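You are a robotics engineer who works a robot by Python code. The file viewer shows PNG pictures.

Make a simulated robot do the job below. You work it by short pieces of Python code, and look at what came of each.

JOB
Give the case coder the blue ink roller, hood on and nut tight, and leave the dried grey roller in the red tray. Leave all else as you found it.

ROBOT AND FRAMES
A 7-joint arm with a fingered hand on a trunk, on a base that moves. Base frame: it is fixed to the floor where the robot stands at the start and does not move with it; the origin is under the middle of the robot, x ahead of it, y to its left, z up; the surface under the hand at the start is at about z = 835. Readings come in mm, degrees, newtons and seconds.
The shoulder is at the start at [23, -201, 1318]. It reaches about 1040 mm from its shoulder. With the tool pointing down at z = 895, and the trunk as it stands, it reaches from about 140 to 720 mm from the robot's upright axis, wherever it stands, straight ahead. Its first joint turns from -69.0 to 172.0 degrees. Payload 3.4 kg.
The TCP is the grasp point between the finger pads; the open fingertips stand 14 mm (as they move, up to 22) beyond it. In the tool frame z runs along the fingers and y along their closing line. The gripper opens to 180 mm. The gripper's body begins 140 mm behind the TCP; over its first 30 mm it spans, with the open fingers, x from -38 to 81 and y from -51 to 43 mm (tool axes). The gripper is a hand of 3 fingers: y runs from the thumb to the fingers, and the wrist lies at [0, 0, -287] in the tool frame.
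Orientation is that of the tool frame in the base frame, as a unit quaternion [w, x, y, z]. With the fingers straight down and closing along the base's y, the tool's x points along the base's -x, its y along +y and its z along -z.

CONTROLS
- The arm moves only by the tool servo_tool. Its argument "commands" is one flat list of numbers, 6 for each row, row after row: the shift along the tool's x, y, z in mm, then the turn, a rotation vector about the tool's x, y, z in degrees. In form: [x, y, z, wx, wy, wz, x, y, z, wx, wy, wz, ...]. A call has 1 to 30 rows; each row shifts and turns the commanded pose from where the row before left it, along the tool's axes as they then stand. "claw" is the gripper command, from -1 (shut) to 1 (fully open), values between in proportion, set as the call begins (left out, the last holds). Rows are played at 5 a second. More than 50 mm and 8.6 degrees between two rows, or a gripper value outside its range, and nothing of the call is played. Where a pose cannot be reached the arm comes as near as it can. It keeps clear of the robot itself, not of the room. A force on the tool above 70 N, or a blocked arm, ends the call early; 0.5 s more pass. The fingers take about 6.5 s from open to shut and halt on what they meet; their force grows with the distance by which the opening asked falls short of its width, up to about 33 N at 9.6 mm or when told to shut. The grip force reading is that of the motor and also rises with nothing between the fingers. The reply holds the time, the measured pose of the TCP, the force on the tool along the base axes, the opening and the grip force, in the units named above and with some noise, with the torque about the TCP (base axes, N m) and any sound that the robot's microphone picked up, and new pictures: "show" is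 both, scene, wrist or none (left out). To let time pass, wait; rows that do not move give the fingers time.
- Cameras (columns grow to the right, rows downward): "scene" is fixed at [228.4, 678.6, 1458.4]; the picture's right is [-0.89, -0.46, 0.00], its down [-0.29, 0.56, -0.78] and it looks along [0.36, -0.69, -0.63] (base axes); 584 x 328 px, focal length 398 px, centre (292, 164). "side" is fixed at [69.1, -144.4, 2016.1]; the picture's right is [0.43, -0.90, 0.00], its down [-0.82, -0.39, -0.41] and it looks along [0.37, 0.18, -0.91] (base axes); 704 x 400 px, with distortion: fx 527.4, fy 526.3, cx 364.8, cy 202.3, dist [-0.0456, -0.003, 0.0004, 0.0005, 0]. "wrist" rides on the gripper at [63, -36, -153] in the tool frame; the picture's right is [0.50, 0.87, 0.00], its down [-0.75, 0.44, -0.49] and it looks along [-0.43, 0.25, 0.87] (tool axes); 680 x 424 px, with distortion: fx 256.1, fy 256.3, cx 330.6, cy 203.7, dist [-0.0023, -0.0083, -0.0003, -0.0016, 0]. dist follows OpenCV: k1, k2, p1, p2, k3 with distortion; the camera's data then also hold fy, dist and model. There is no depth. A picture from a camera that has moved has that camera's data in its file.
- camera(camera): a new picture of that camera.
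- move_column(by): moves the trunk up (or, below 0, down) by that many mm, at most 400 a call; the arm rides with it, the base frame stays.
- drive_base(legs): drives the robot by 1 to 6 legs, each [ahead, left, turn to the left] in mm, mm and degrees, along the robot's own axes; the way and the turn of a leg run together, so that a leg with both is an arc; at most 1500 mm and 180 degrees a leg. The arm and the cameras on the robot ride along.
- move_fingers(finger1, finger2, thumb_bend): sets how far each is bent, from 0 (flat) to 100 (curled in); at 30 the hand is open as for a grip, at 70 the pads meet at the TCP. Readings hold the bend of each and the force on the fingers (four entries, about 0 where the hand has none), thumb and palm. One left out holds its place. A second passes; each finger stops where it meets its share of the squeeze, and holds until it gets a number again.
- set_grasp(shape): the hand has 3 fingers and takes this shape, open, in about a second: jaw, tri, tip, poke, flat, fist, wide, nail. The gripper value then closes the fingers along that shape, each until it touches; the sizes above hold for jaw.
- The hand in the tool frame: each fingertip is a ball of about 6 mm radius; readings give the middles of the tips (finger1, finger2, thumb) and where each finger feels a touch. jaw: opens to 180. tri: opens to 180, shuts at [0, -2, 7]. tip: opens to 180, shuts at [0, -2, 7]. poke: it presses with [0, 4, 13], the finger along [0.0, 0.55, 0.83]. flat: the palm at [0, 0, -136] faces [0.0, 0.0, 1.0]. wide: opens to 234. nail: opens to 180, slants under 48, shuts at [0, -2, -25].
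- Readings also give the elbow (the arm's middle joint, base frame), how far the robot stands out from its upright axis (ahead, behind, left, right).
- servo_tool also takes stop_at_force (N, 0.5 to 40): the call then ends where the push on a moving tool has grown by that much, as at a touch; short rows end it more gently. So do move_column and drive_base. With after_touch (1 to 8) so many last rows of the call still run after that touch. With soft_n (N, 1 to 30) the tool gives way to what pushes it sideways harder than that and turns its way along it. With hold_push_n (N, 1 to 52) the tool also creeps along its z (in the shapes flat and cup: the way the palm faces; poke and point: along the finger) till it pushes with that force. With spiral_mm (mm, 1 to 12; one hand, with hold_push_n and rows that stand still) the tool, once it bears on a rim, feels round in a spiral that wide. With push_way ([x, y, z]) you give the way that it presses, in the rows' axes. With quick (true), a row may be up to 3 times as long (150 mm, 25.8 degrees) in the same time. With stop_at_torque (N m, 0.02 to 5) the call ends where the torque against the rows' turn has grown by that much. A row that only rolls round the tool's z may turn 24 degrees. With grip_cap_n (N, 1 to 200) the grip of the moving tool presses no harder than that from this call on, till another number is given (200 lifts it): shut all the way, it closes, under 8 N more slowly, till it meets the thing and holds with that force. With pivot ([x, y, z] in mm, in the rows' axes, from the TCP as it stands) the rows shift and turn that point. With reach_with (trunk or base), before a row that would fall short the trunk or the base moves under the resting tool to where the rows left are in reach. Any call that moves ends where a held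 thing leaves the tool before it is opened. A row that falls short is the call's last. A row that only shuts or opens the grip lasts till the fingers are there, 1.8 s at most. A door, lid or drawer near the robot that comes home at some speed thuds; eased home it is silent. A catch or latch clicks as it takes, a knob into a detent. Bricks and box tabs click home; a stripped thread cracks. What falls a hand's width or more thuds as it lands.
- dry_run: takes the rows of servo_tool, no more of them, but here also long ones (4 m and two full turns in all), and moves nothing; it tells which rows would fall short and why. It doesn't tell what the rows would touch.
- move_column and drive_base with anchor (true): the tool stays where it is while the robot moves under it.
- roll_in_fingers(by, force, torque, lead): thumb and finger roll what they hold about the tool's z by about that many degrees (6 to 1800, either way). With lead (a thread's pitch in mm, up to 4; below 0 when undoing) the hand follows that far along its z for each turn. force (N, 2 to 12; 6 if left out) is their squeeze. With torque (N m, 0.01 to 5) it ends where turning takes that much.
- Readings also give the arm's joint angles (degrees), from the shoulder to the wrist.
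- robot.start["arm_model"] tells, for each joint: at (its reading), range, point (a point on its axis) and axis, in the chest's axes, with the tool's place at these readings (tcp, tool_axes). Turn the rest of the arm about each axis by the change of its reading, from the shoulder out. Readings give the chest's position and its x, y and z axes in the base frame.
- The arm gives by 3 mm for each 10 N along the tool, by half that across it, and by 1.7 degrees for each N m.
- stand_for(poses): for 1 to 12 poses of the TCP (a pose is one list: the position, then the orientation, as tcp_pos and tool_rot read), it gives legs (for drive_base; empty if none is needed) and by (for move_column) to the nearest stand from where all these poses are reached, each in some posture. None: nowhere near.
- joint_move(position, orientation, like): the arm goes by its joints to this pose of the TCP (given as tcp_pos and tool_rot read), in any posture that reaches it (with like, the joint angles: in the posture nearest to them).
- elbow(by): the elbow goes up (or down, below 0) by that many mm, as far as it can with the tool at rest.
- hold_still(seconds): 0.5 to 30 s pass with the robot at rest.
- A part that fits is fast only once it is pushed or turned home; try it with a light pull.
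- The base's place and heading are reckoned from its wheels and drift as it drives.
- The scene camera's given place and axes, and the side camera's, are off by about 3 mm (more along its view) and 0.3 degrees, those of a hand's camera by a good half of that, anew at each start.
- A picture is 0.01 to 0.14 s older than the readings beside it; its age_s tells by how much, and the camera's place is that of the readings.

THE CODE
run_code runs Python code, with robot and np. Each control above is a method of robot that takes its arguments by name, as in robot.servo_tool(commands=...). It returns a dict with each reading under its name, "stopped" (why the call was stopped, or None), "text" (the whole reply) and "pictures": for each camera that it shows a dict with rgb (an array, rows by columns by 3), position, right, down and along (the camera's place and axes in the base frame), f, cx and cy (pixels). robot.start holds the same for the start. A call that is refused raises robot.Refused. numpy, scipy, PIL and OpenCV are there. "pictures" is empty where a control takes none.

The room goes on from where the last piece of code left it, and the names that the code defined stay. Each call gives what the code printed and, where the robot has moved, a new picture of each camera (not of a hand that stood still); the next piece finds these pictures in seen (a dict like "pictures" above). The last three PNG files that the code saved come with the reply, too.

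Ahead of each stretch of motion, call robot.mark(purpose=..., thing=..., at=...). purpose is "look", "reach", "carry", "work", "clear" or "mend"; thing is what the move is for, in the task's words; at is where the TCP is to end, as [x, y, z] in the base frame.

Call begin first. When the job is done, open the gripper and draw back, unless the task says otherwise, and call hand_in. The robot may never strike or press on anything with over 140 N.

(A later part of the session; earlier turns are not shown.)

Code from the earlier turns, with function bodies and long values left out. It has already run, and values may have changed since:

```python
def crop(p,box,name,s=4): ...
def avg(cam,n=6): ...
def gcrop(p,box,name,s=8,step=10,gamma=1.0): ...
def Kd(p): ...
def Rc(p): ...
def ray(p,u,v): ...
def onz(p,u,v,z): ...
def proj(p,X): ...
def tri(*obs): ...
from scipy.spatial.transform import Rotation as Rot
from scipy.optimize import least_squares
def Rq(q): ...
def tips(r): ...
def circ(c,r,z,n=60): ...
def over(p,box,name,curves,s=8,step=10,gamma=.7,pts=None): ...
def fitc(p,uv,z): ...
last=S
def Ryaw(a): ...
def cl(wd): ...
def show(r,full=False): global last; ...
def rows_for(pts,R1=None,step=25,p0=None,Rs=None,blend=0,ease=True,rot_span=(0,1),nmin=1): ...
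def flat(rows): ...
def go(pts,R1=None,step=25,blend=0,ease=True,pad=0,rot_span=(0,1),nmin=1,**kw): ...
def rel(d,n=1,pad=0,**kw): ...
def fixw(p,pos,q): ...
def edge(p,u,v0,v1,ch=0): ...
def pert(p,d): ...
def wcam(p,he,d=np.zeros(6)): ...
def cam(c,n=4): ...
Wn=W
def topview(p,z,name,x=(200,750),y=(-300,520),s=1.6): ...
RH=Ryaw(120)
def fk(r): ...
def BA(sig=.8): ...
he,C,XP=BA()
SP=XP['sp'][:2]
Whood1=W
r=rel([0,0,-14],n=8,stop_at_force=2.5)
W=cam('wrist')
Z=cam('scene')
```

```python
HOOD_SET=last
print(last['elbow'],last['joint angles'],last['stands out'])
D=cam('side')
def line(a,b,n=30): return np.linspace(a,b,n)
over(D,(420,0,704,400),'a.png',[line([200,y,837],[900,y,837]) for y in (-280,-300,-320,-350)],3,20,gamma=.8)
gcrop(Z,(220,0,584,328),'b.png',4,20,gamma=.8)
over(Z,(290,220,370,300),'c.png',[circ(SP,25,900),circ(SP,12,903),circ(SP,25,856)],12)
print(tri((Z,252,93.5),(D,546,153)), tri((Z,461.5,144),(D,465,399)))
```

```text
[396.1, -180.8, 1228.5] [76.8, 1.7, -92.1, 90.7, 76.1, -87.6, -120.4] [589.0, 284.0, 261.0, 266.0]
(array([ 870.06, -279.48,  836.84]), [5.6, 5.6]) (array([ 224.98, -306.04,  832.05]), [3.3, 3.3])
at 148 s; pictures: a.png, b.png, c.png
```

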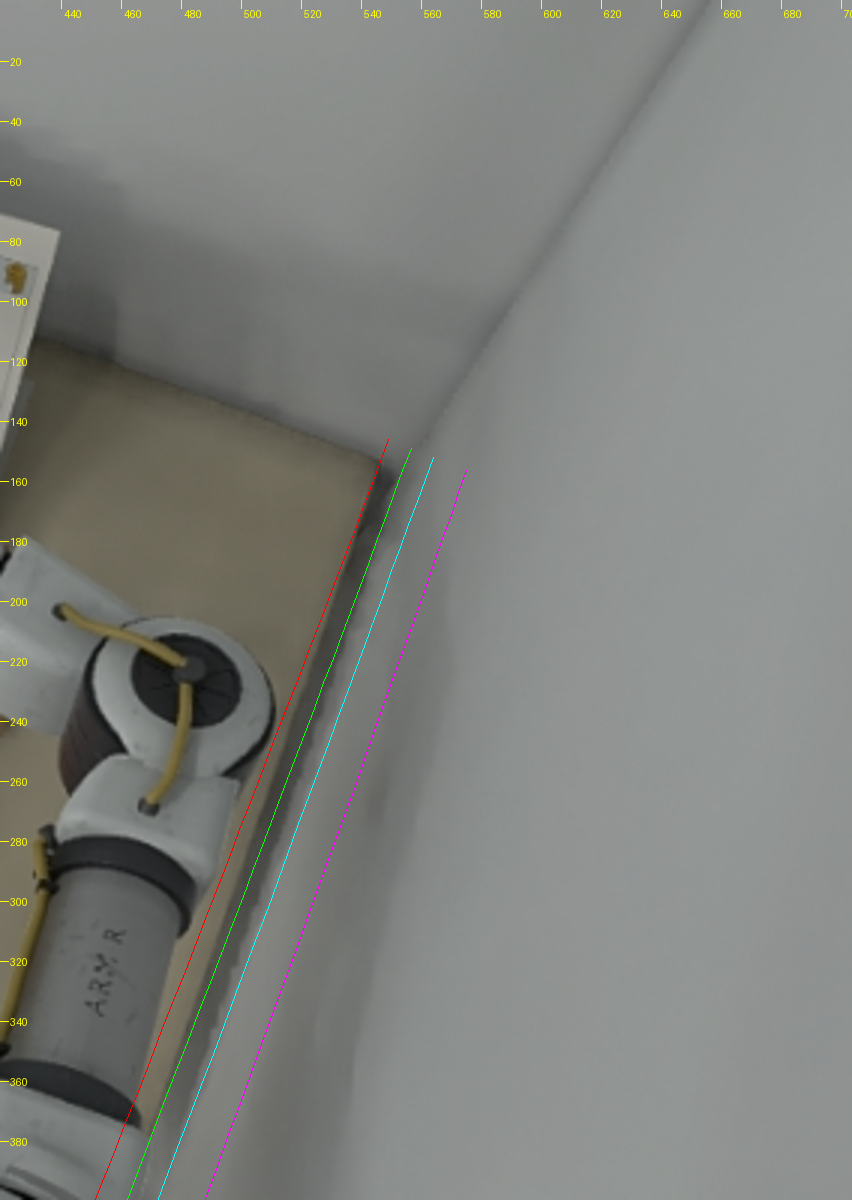

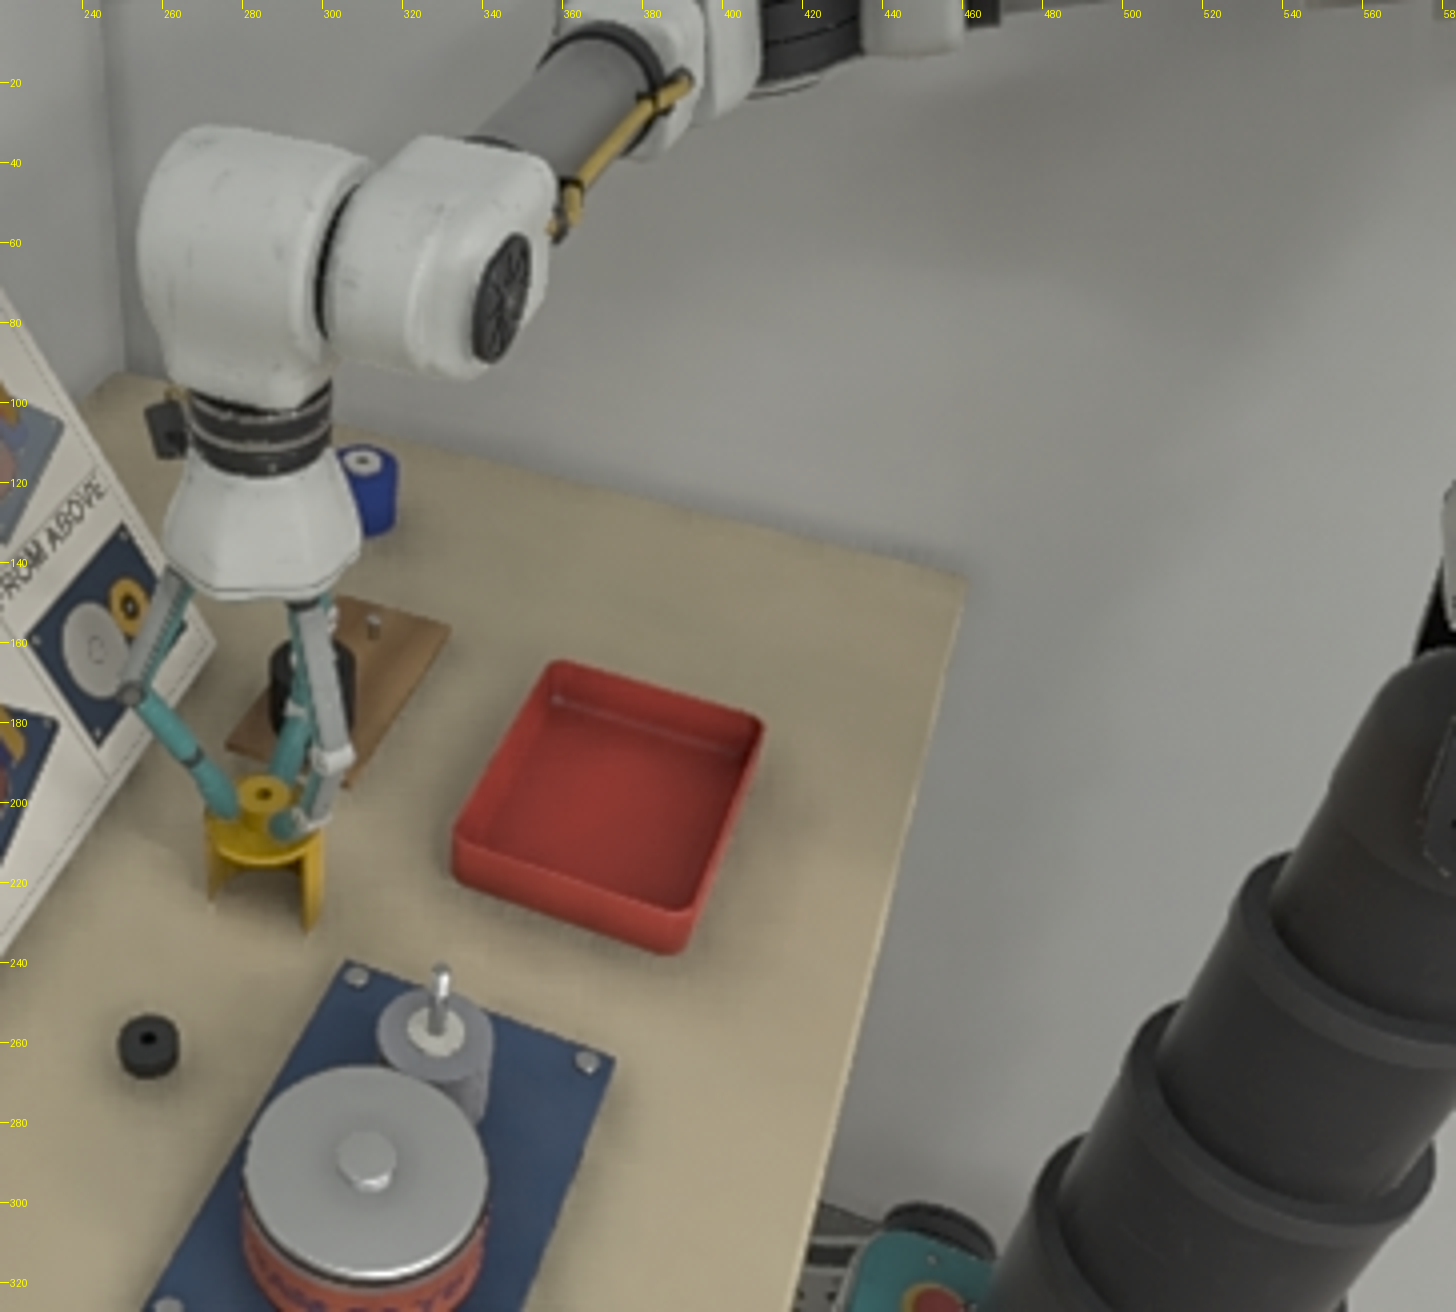

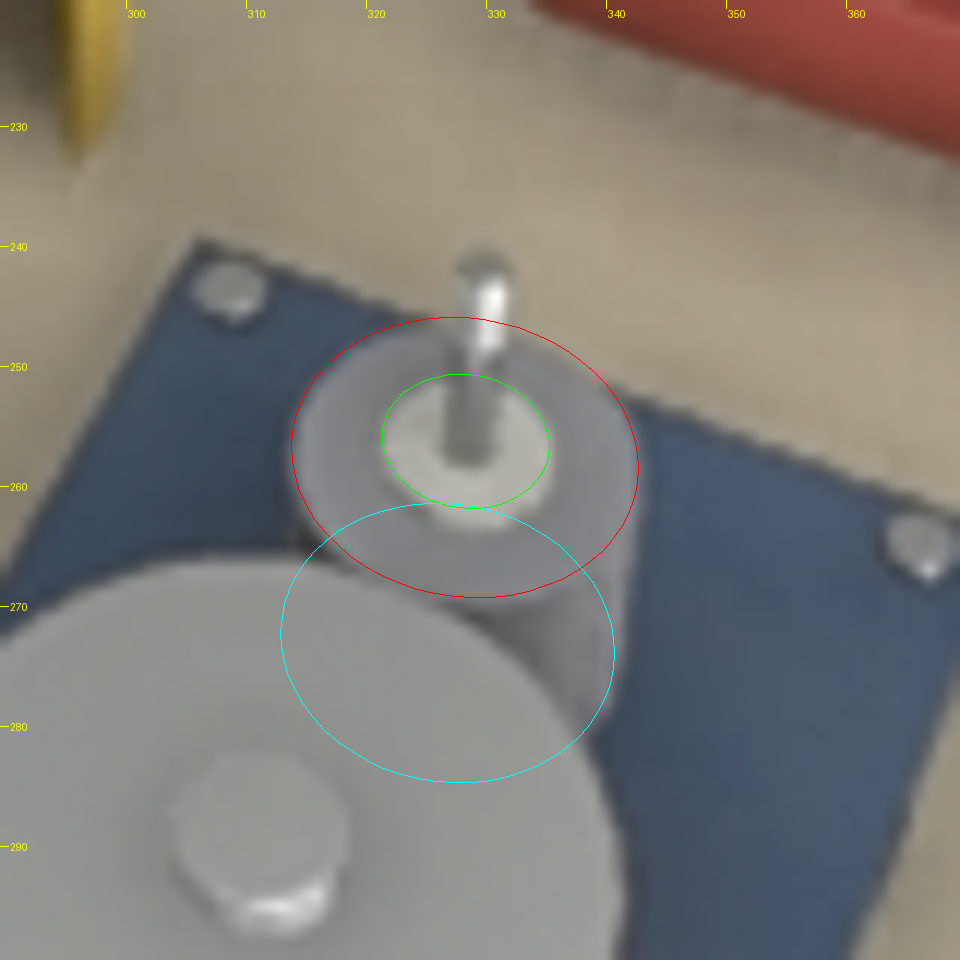

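```python
gcrop(D,(0,200,480,400),'a.png',3,20,gamma=.7)
gcrop(Whood1,(150,130,680,424),'b.png',3,20,gamma=.7)
gcrop(Wn,(0,170,680,424),'c.png',2,20,gamma=.7)
for z in (0,80,160,240): print(z,'side wheel',onz(D,298,346,z),onz(D,318,360,z),'scene wheel',onz(Z,441,304,z),onz(Z,466,308,z),onz(Z,431,325,z))
print('box',onz(Whood1,280,350,0),onz(Whood1,280,350,300),onz(Wn,72,305,0),onz(Wn,60,257,0))
print('bench left corner',onz(D,124,246,837))
```

```text
0 side wheel [247.55 214.96   0.  ] [234.7  123.74   0.  ] scene wheel [ 104.49 -411.3     0.  ] [  11.21 -439.29    0.  ] [ 121.06 -300.51    0.  ]
80 side wheel [240.41 200.64  80.  ] [228.08 113.04  80.  ] scene wheel [ 111.35 -351.74   80.  ] [  23.2  -378.19   80.  ] [ 127.02 -247.02   80.  ]
160 side wheel [233.28 186.33 160.  ] [221.45 102.34 160.  ] scene wheel [ 118.22 -292.17  160.  ] [  35.18 -317.09  160.  ] [ 132.98 -193.54  160.  ]
240 side wheel [226.15 172.01 240.  ] [214.83  91.64 240.  ] scene wheel [ 125.09 -232.61  240.  ] [  47.17 -255.98  240.  ] [ 138.94 -140.05  240.  ]
box [-1001.82  1476.01     0.  ] [-619.43 1141.14  300.  ] [-1406.21  1418.88     0.  ] [-976.58 1419.1     0.  ]
bench left corner [196.84 551.85 837.  ]
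at 148 s; pictures: a.png, b.png, c.png
```

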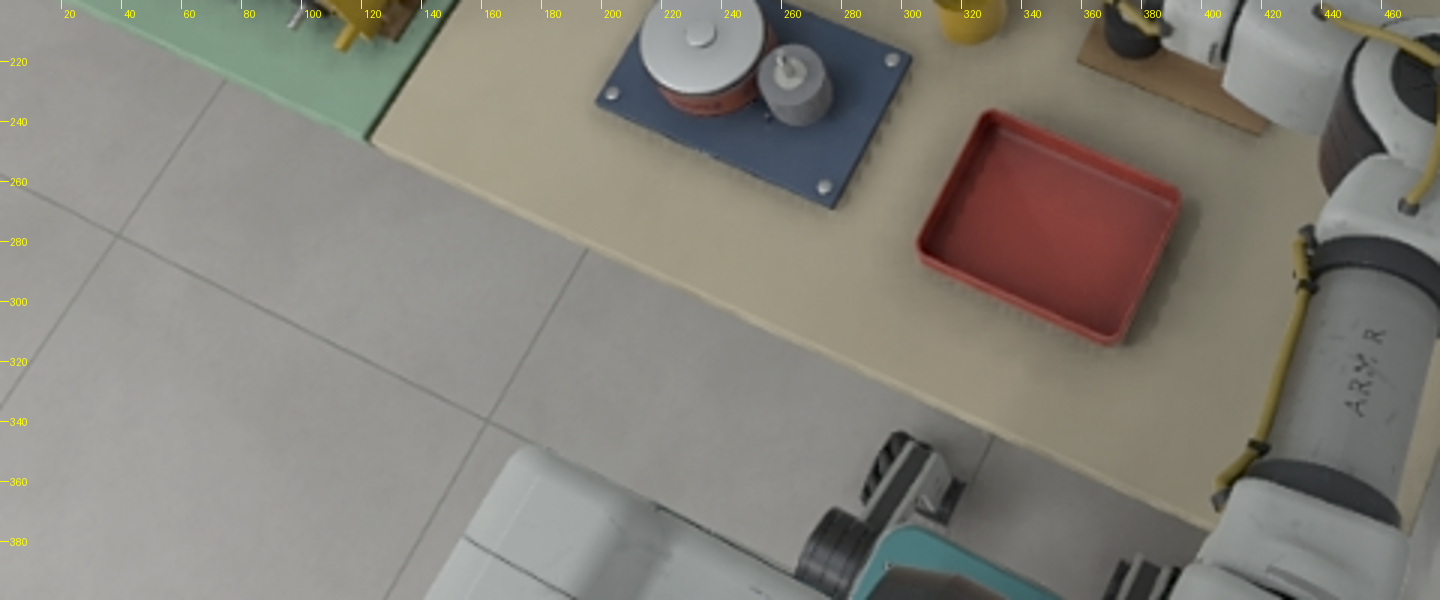

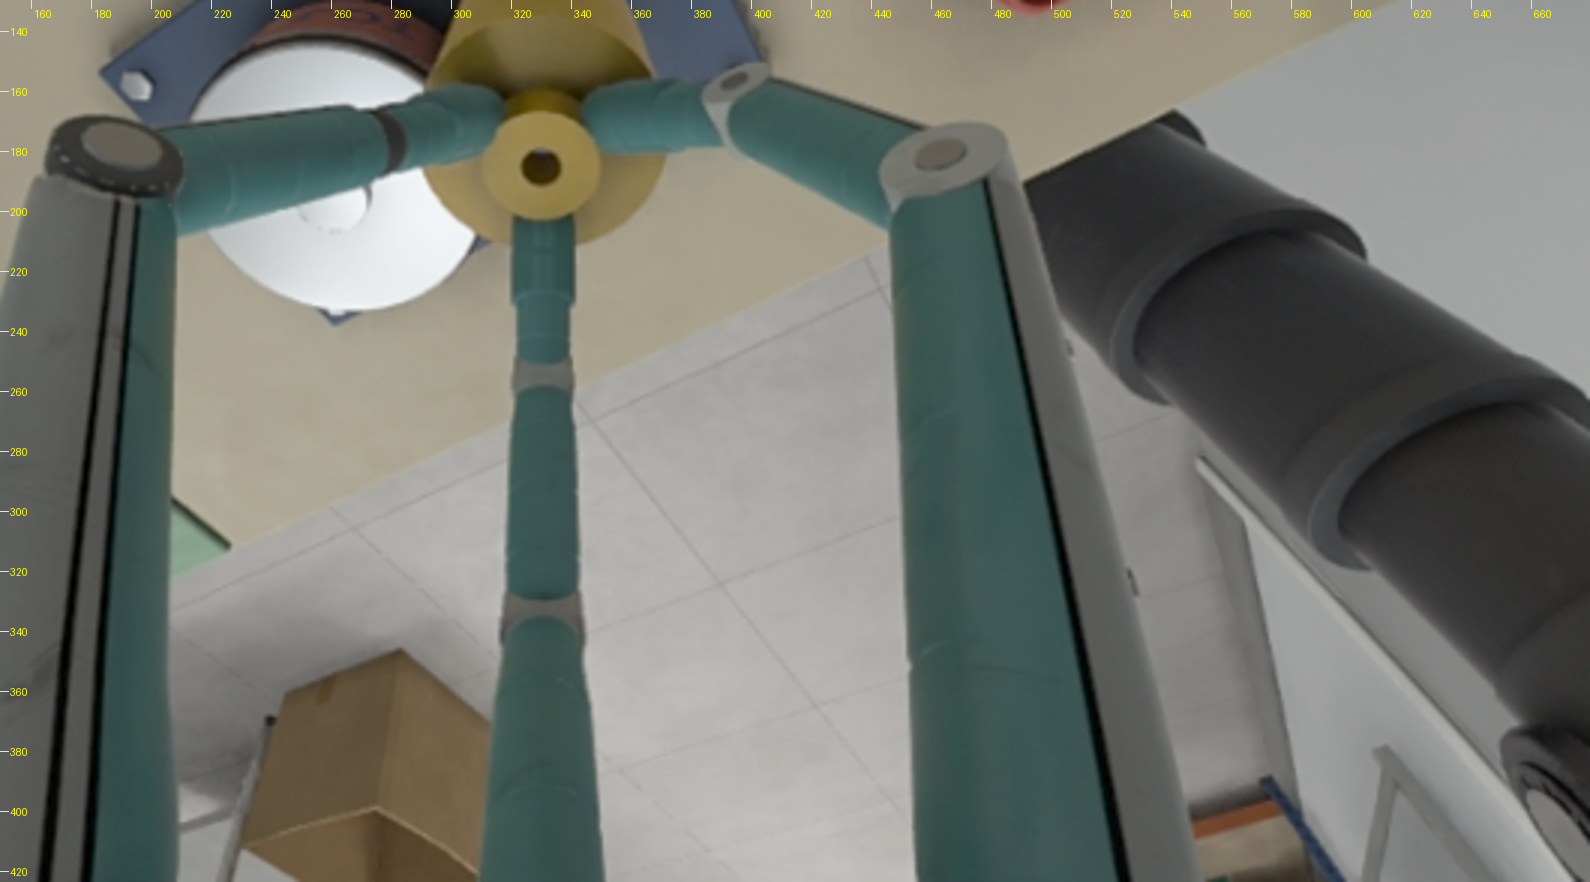

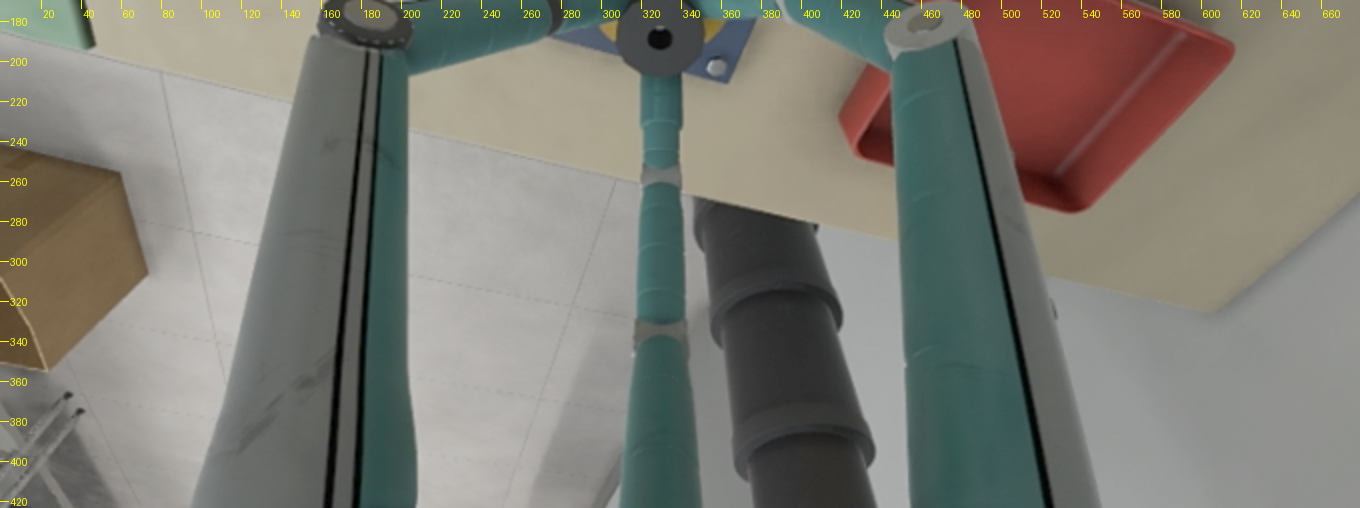

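```python
robot.mark(purpose='clear',thing='hood',at=[500,172,950])
r=robot.servo_tool(commands=[0]*6,claw=cl(42)); show(r)
Whood3=cam('wrist'); HOOD_REL=last
robot.mark(purpose='reach',thing='grey roller',at=[373.4,256.6,893])
r=go([[500.3,172.8,985],[373.4,256.6,985]],RH,step=26,blend=[40],claw=cl(72))
Wb=cam('wrist'); Zb=cam('scene'); PRE=last
gcrop(Whood3,(275,100,395,230),'a.png',7,gamma=.6)
gcrop(Zb,(250,170,370,290),'b.png',8,gamma=.7)
```

```text
t 149.3 stop None | pos [500.7, 172.5, 916.6] rot [0.14, -0.14, 120.0] F [-0.7, 0.2, 0.6] M [0.01, -0.02, 0.01] w 42.5 g 0.1 ff [0.0, 0.1, 0.0, 0.1, 0.0, 0.0] tips [[23.3, 13.4, 6.7], [-22.9, 12.8, 7.2], [0.0, -26.9, 7.1]] {}
t 152.2 stop None | pos [373.8, 257.0, 984.0] rot [0.0, -0.14, 120.0] F [-0.6, -0.8, -0.1] M [-0.01, 0.03, -0.02] w 72.2 g 0.1 ff [0.0, 0.0, 0.0, 0.1, 0.0, 0.0] tips [[37.2, 21.6, 6.1], [-37.0, 21.2, 7.5], [-0.2, -42.2, 7.0]] {}
at 152 s; pictures: scene, wrist, side, a.png, b.png
```

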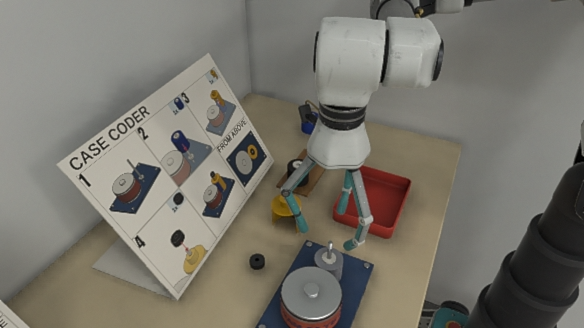

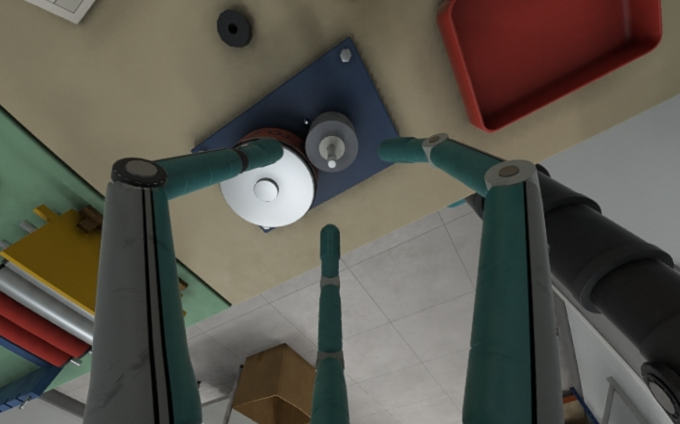

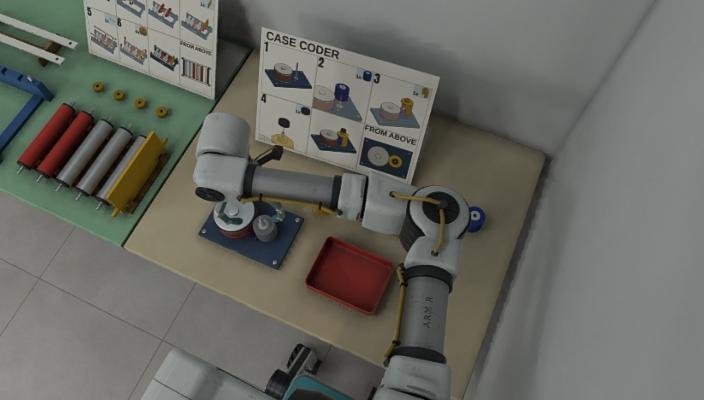

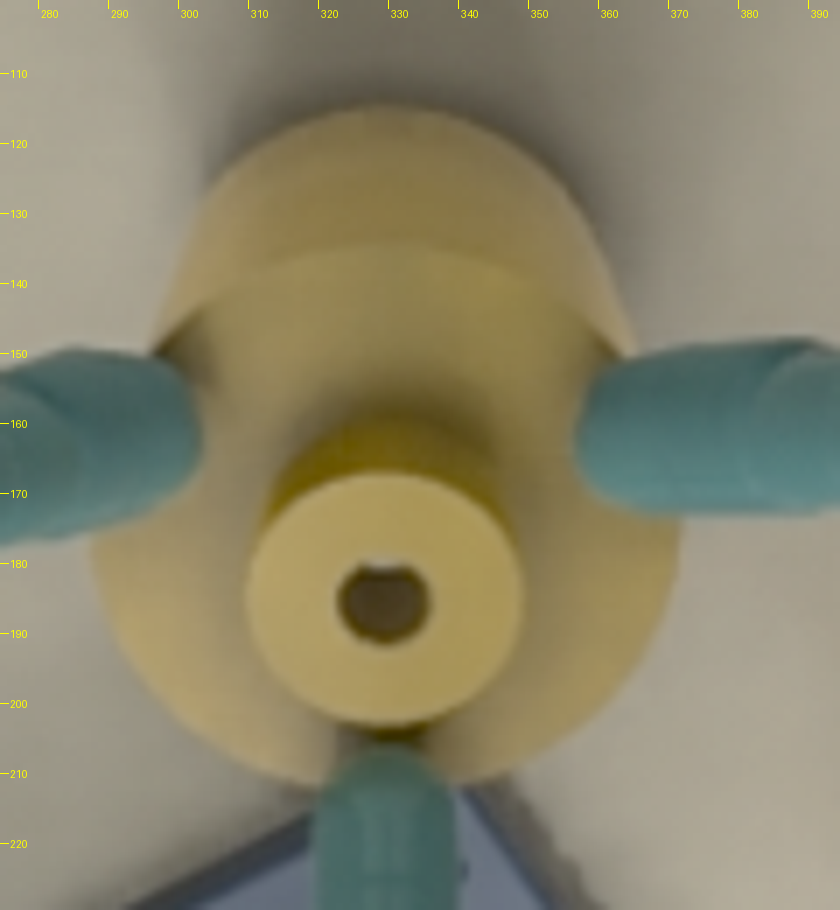

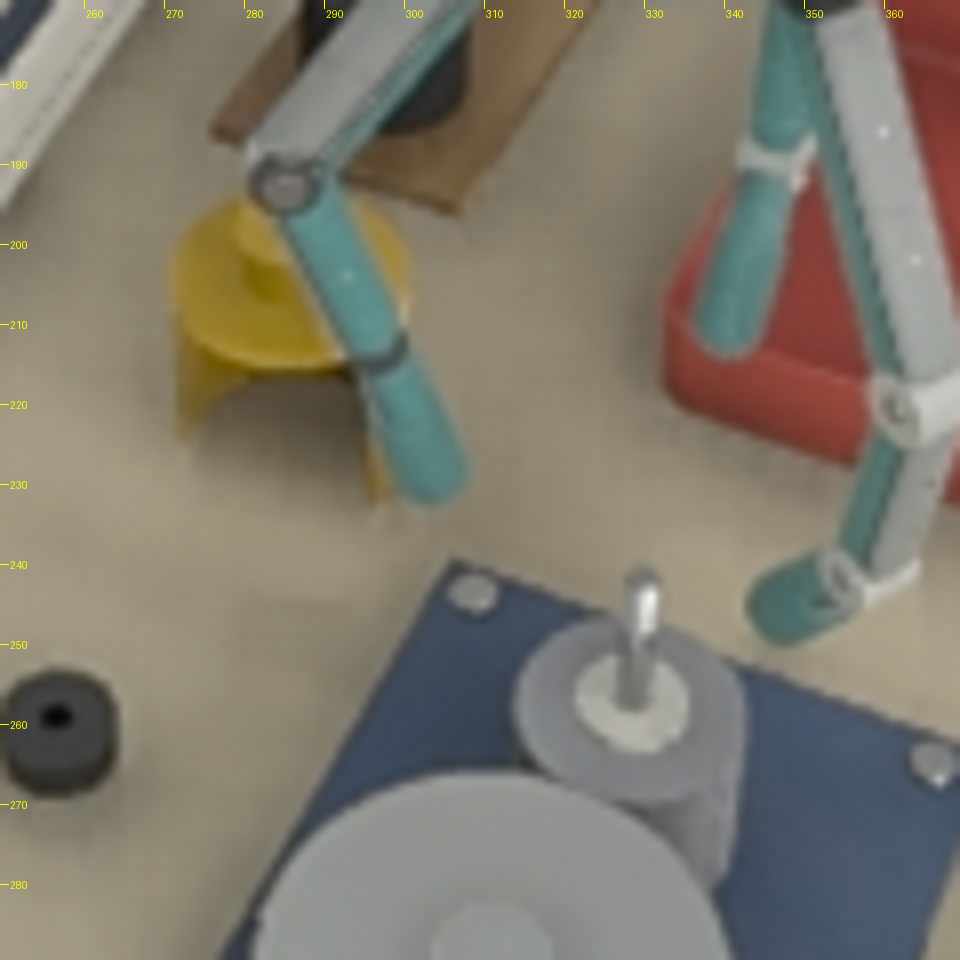

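```python
r=robot.drive_base(legs=[[-12,380,0]],anchor=True); show(r,True)
W=cam('wrist');Z=cam('scene')
over(W,(150,0,450,260),'a.png',[circ(SP,25,899),circ(SP,12,902)],4,gamma=.6,pts=np.array([XP[k] for k in XP if k!='blue']))
print({k:v for k,v in r['pictures']['scene'].items() if k!='rgb'})
```

```text
t: 160.2
tcp_pos: [373.6, 260.0, 983.8]
tool_rot: [-0.001, 0.865, -0.502, -0.001]
ft_force: [-0.3, 0.2, 0.2]
moment: [-0.01, 0.0, -0.02]
gripper_width: 72.2
gripper_force: 0.1
shape: tip
bend: [54.0, 54.0, 54.0]
finger forces: [0.1, 0.0, 0.1, 0.0, 0.0, 0.0]
fingertips: [[37.2, 21.6, 6.1], [-37.0, 21.2, 7.5], [-0.2, -42.2, 7.0]]
joint angles: [77.9, 50.0, -86.1, 141.2, 80.3, -92.7, -119.4]
elbow: [274.8, -92.1, 1261.9]
trunk travel left (down, up): [-424.0, 118.0]
robot x, y, heading: [-14.6, 383.3, -0.3]
stands out: [474.0, 286.0, 254.0, 550.0]
chest position: [-4.8, 381.9, 1318.0]
chest axes: [[0.9999, -0.0061, -0.0113], [0.0061, 1.0, 0.0037], [0.0112, -0.0037, 0.9999]]
{'position': array([ 228.4,  678.6, 1458.4]), 'right': array([-0.89, -0.46,  0.  ]), 'down': array([-0.29,  0.56, -0.78]), 'along': array([ 0.36, -0.69, -0.63]), 'f': 398.0, 'cx': 292.0, 'cy': 164.0, 'age_s': 0.107}
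at 160 s; pictures: scene, wrist, side, a.png
```

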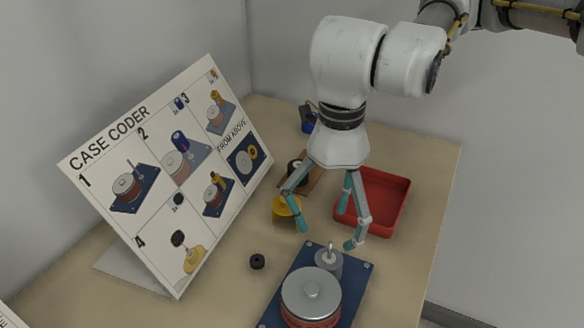

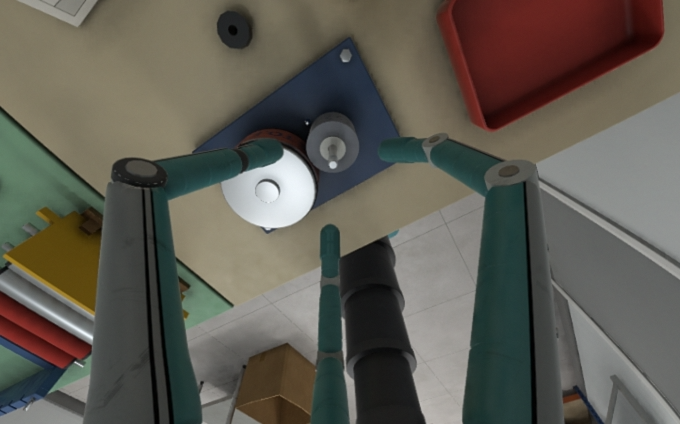

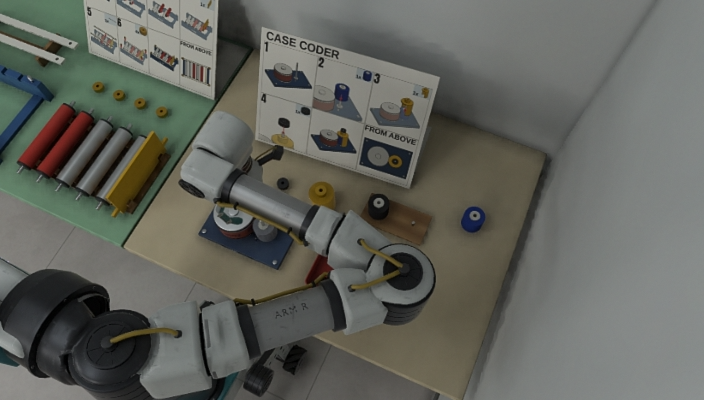

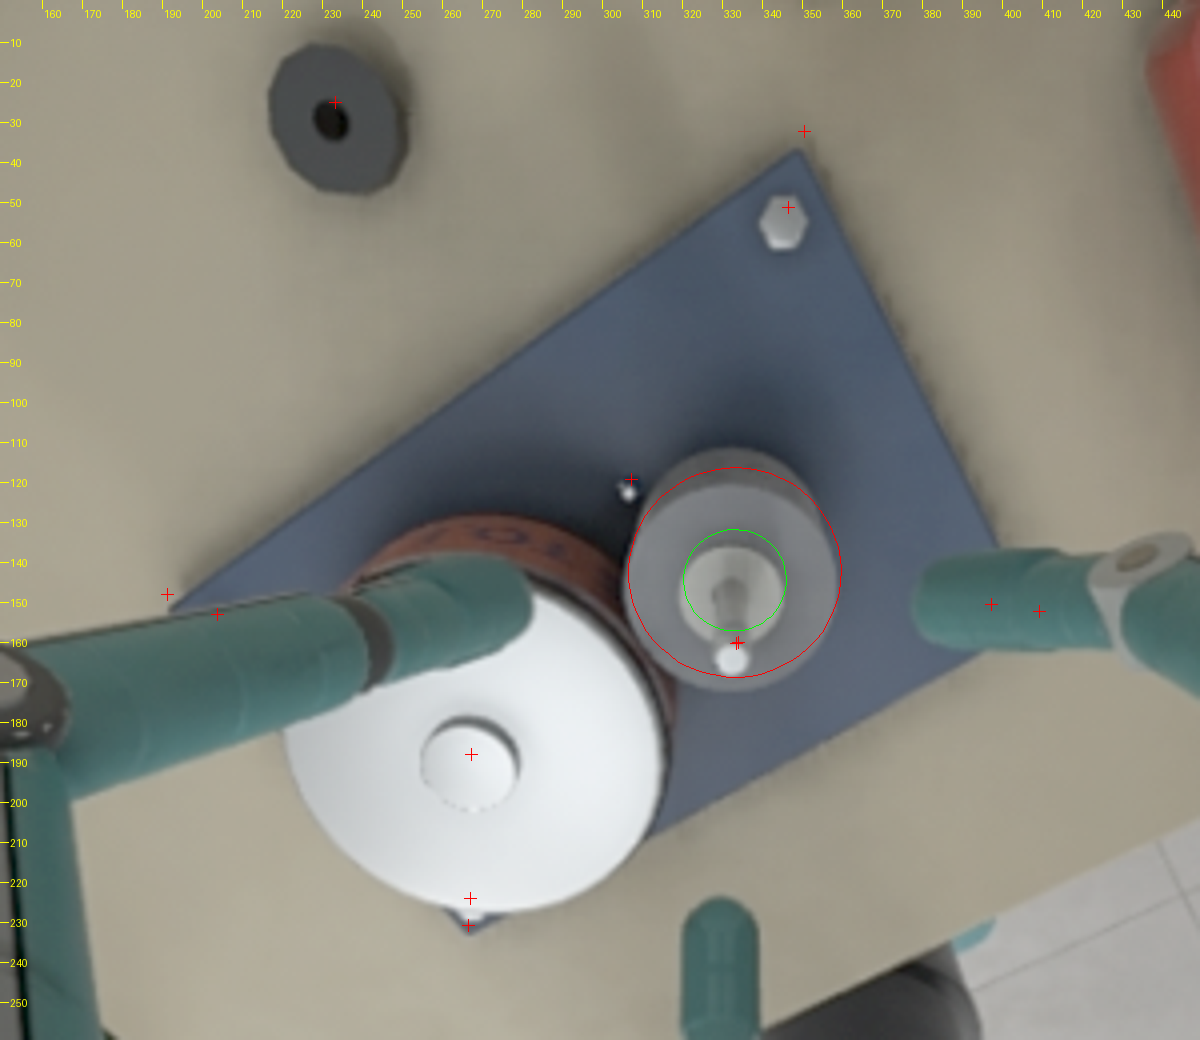

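```python
def pnp(W,pts,rs=.12,ps=4,verbose=True):
    def f(d):
        c=wcam(W,he,d)
        return np.concatenate([d/[ps,ps,1.0,rs,rs,.4]]+[(proj(c,XP[k])[0]-uv)/(.8 if k[0]=='c' else .3) for k,uv in pts.items()])
    s=least_squares(f,np.zeros(6),loss='soft_l1'); c=wcam(W,he,s.x); c['true']=W['tcp']+s.x[:3]; c['Rt']=Rot.from_rotvec(s.x[3:],degrees=True).as_matrix()@W['R']
    if verbose: print('pnp d',s.x,'true tcp',c['true'],'res',s.fun[6:].round(1))
    return c
def blob(p,u,v,rad,dark=False,it=3):
    g=p['rgb'][...,0].astype(float)
    if dark: g=-p['rgb'].astype(float).mean(2)
    yy,xx=np.mgrid[:g.shape[0],:g.shape[1]]
    for i in range(it):
        d=np.hypot(xx-u,yy-v); bg=np.median(g[(d>rad)&(d<rad+1.5)]); fg=np.percentile(g[d<rad*.45],25)
        wgt=np.clip((g-bg)/(fg-bg)*2-.5,0,1)*(d<=rad); u=(wgt*xx).sum()/wgt.sum(); v=(wgt*yy).sum()/wgt.sum()
    return np.array([u,v])
pts={'bfr':blob(W,345.3,55,10),'nut':blob(W,232.3,29.5,8,True),'sp':np.array([332.5,164.4]),'hub':np.array([266.4,191.3]),'pin2':np.array([306.5,122.4]),'cfr':np.array([349,36]),'cnl':np.array([266.7,233.5])}
print(pts)
Wc=pnp(W,pts); OFF=Wc['true']-W['tcp']
over(Wc,(210,100,370,240),'a.png',[circ(SP,25,899),circ(SP,12,902),circ(XP['hub'],50,903),circ(SP,25,856),circ(SP,4,902)],8,gamma=.6)
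for P in ([[373.4,256.6,893]],[[373.4,256.6,1050]],[[373.4,256.6,1005],[395,170,1005],[372,45,960],[372,45,880]],[[500,100,1000],[609,-171,960],[609,-171,876]]):
    print(robot.dry_run(commands=flat(rows_for(P,RH,40)))['text'])
```

```text
{'bfr': array([345.33,  55.41]), 'nut': array([232.38,  29.76]), 'sp': array([332.5, 164.4]), 'hub': array([266.4, 191.3]), 'pin2': array([306.5, 122.4]), 'cfr': array([349,  36]), 'cnl': array([266.7, 233.5])}
pnp d [ 2.32 -2.63 -0.25 -0.02  0.   -0.12] true tcp [375.92 257.37 983.55] res [-0.1 -0.4  0.2 -0.3 -0.6 -0.2  0.8  0.2  0.   0.9  0.1  0.5 -0.6 -0.4]
every row is in reach
fingertips at the last pose, as now bent (base frame): [[374.0, 214.0, 886.0], [338.0, 279.0, 886.0], [411.0, 278.0, 886.0]]
every row is in reach
fingertips at the last pose, as now bent (base frame): [[374.0, 215.0, 1043.0], [337.0, 279.0, 1043.0], [410.0, 278.0, 1043.0]]
every row is in reach
fingertips at the last pose, as now bent (base frame): [[373.0, 3.0, 873.0], [336.0, 67.0, 873.0], [409.0, 66.0, 873.0]]
would fall short: row 13, 14, 15, 16, 17 (row 13: joint 7 at its end (1 is at the shoulder); short by 38.0 mm and 0.0 degrees; another posture of the arm reaches the last pose; with reach_with the robot looks for a place from which the rows are in reach)
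fingertips at the last pose, as now bent (base frame): [[610.0, -213.0, 869.0], [573.0, -149.0, 869.0], [646.0, -150.0, 869.0]]
at 160 s; pictures: scene, wrist, side, a.png
```

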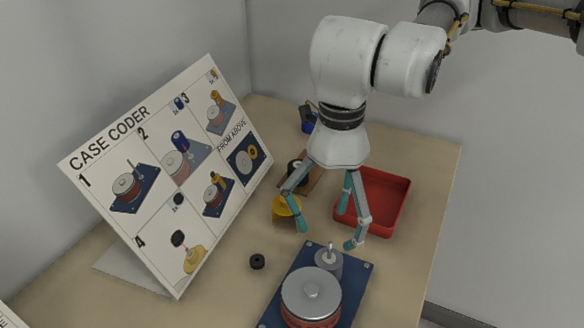

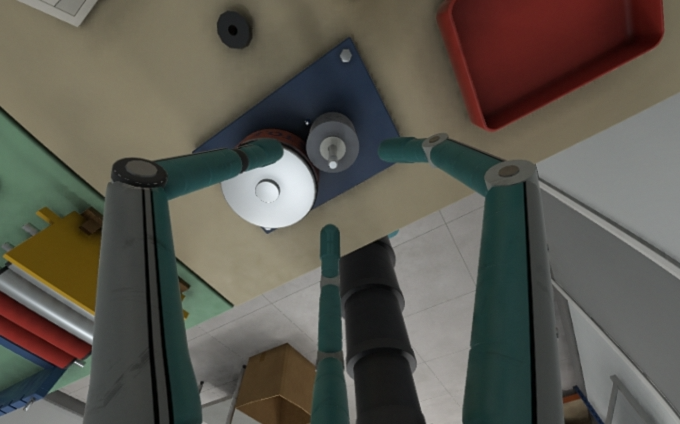

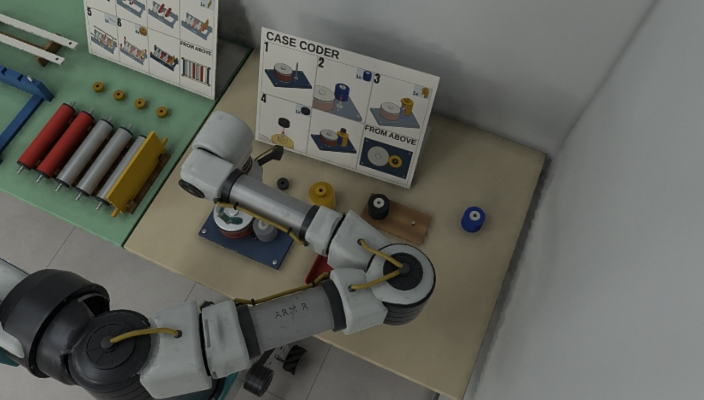

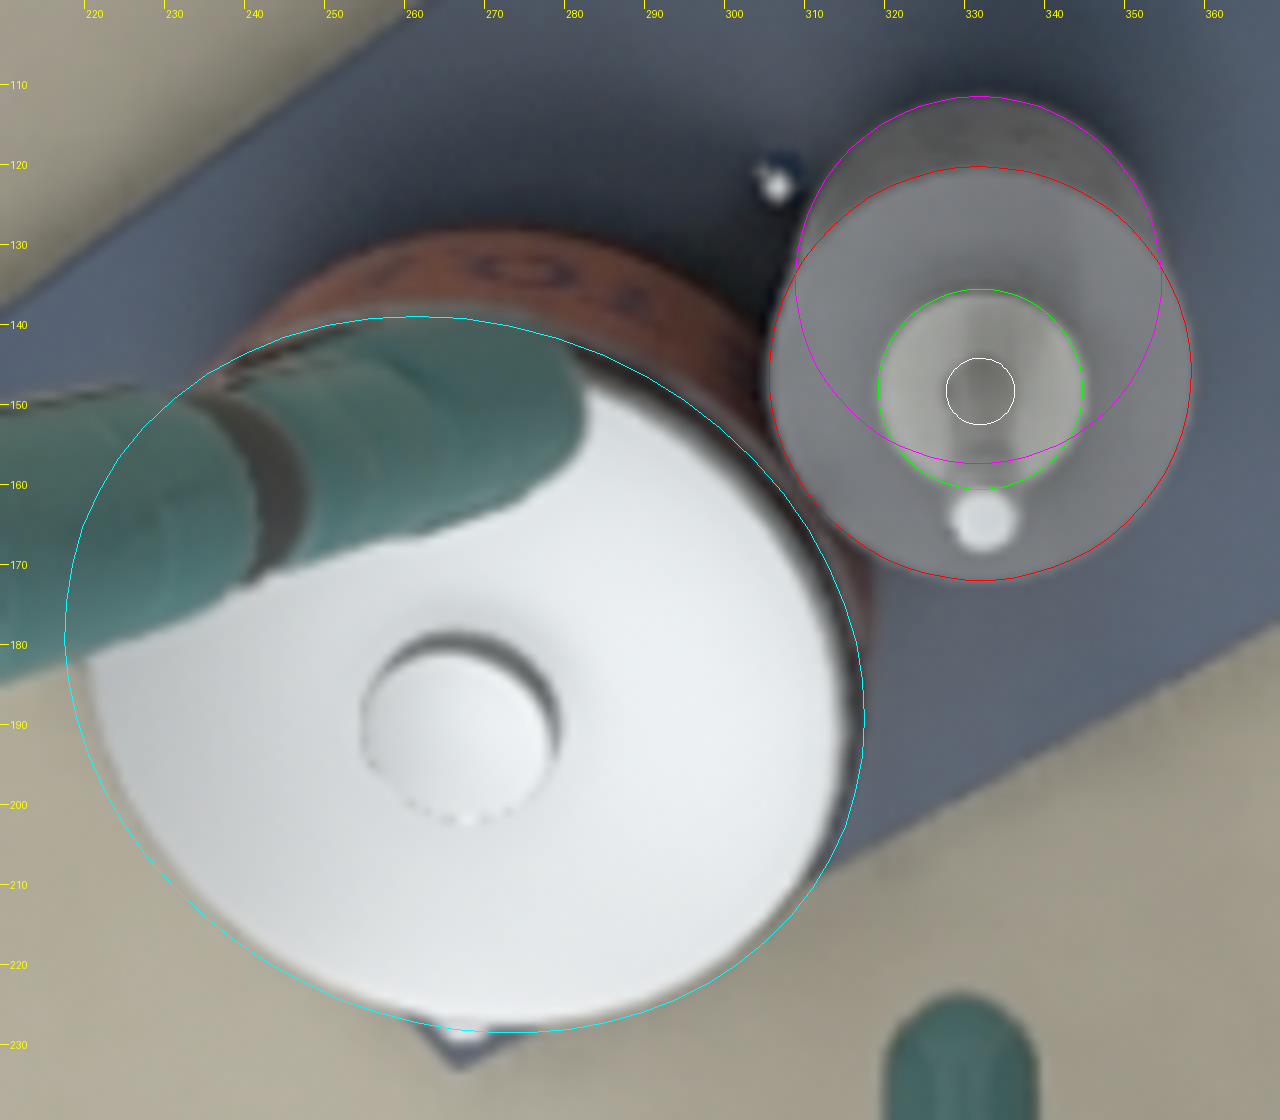

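```python
def rd(p): return np.array(p,float)-OFF
robot.mark(purpose='reach',thing='grey roller',at=[373.4,256.6,892])
r=go([rd([373.4,256.6,950]),rd([373.4,256.6,892])],RH,step=18,blend=[15],claw=cl(64))
W=cam('wrist'); Wg0=W
W2=wcam(W,he,np.r_[OFF,0,0,0])
over(W2,(170,0,420,260),'a.png',[circ(SP,25,899.5),circ(SP,12,902.5)],5,gamma=.6,pts=np.array([XP[k] for k in XP if k!='blue']))
```

```text
t 162.4 stop None | pos [371.7, 259.0, 891.8] rot [0.14, -0.14, 119.74] F [0.9, 0.2, 0.7] M [0.0, -0.01, 0.0] w 64.7 g 0.2 ff [0.1, 0.0, 0.0, 0.1, 0.1, 0.0] tips [[32.9, 19.3, 6.8], [-33.2, 18.6, 6.8], [0.2, -38.7, 7.1]] {}
at 162 s; pictures: scene, wrist, side, a.png
```

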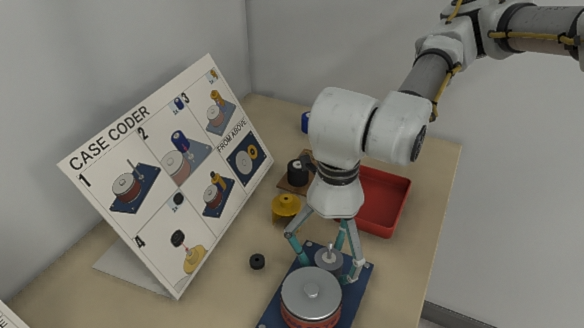

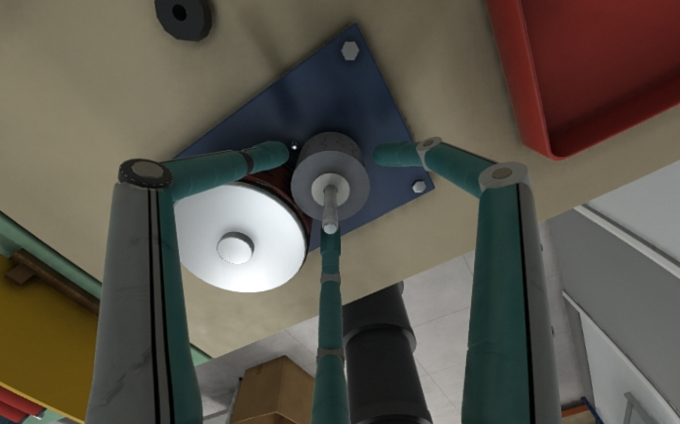

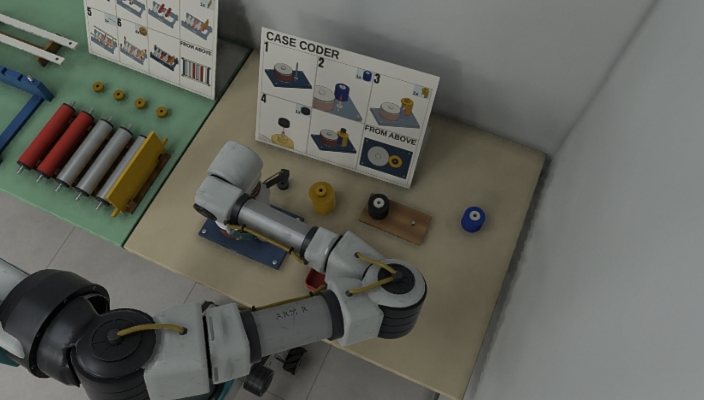

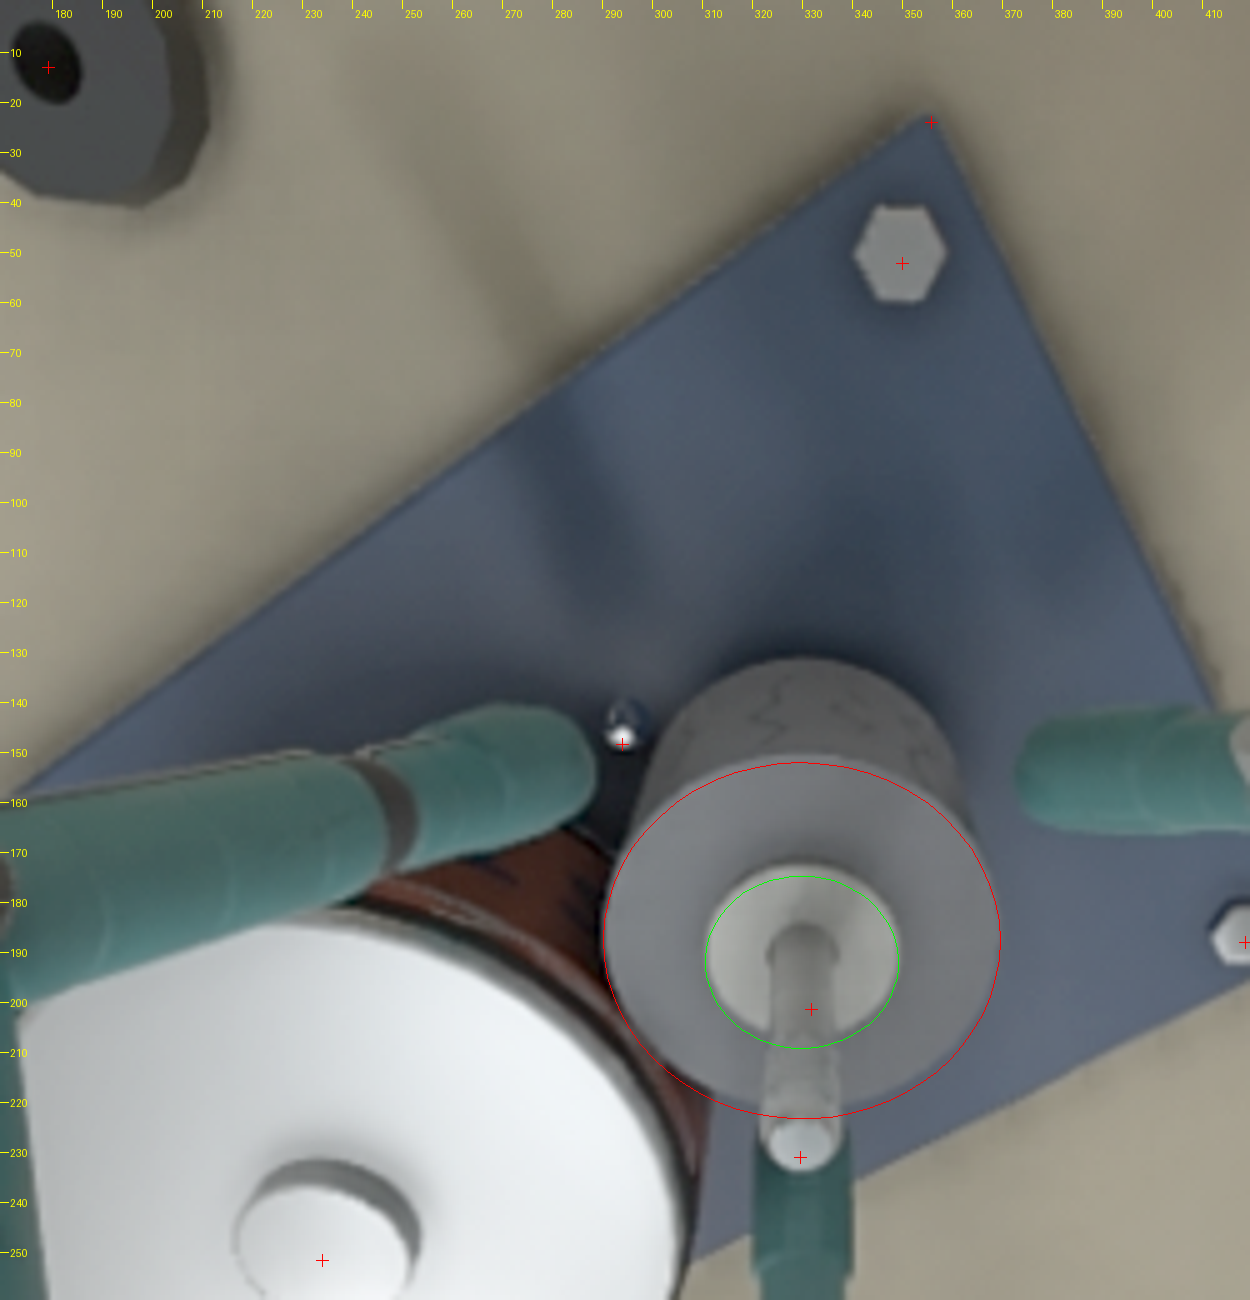

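```python
pts={'bfr':blob(W,349.5,50,13),'nut':blob(W,179,12,10,True),'sp':np.array([330,228.6]),'hub':np.array([233.8,251.2]),'pin2':np.array([294,147]),'cfr':np.array([355.8,21.7]),'bnr':blob(W,419,187,10)}
print(pts); Wg0=pnp(W,pts); ptsg0=pts
r=robot.servo_tool(commands=[0]*6*5,claw=-1,grip_cap_n=10); show(r); print(r.get('mean force'))
Wg1=cam('wrist'); Zg1=cam('scene'); GREY_G=last
robot.mark(purpose='carry',thing='grey roller',at=[368,45,879])
r=rel([0,0,100],n=20,stop_at_force=7)
W=cam('wrist');Z=cam('scene'); Wg2=W; Zg2=Z; GREY_UP=last
gcrop(Wg1,(275,110,395,240),'a.png',7,gamma=.6)
gcrop(W,(275,110,395,240),'b.png',7,gamma=.6)
gcrop(Z,(290,190,370,300),'c.png',10,gamma=.7)
```

```text
{'bfr': array([349.66,  50.22]), 'nut': array([179. ,  12.1]), 'sp': array([330. , 228.6]), 'hub': array([233.8, 251.2]), 'pin2': array([294, 147]), 'cfr': array([355.8,  21.7]), 'bnr': array([419.82, 189.1 ])}
pnp d [ 1.35 -1.82 -0.74 -0.08 -0.37 -0.27] true tcp [373.05 257.18 891.06] res [ 0.8 -0.1 -0.2 -0.3 -0.4  0.9  0.5 -0.8  0.3  1.1 -0.2  0.3 -0.8 -6.9]
t 164.6 stop None | pos [372.1, 259.8, 891.7] rot [0.14, -0.14, 119.74] F [0.9, 0.5, 0.4] M [0.03, 0.01, 0.0] w 46.5 g 10.3 ff [8.4, 8.3, 0.0, 0.0, 9.0, 0.0] tips [[25.7, 14.1, 6.9], [-23.7, 14.4, 7.2], [-0.4, -29.0, 7.2]] {'touch': [[21.8, 12.0, 7.2], [-21.2, 13.1, 7.3], [-1.1, -23.7, 6.0]]}
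[0.35, 0.03, 0.21]
t 170.0 stop None | pos [372.1, 260.8, 992.5] rot [0.14, -0.14, 119.74] F [0.5, -0.6, -0.8] M [-0.01, 0.02, 0.0] w 46.4 g 10.7 ff [9.1, 8.5, 0.1, 0.1, 9.2, 0.0] tips [[25.7, 14.1, 6.9], [-24.7, 15.6, 7.1], [0.6, -28.3, 5.9]] {'touch': [[21.6, 12.2, 7.1], [-21.0, 12.7, 6.9], [-0.9, -24.0, 6.3]]}
at 170 s; pictures: scene, wrist, side, a.png, b.png, c.png
```

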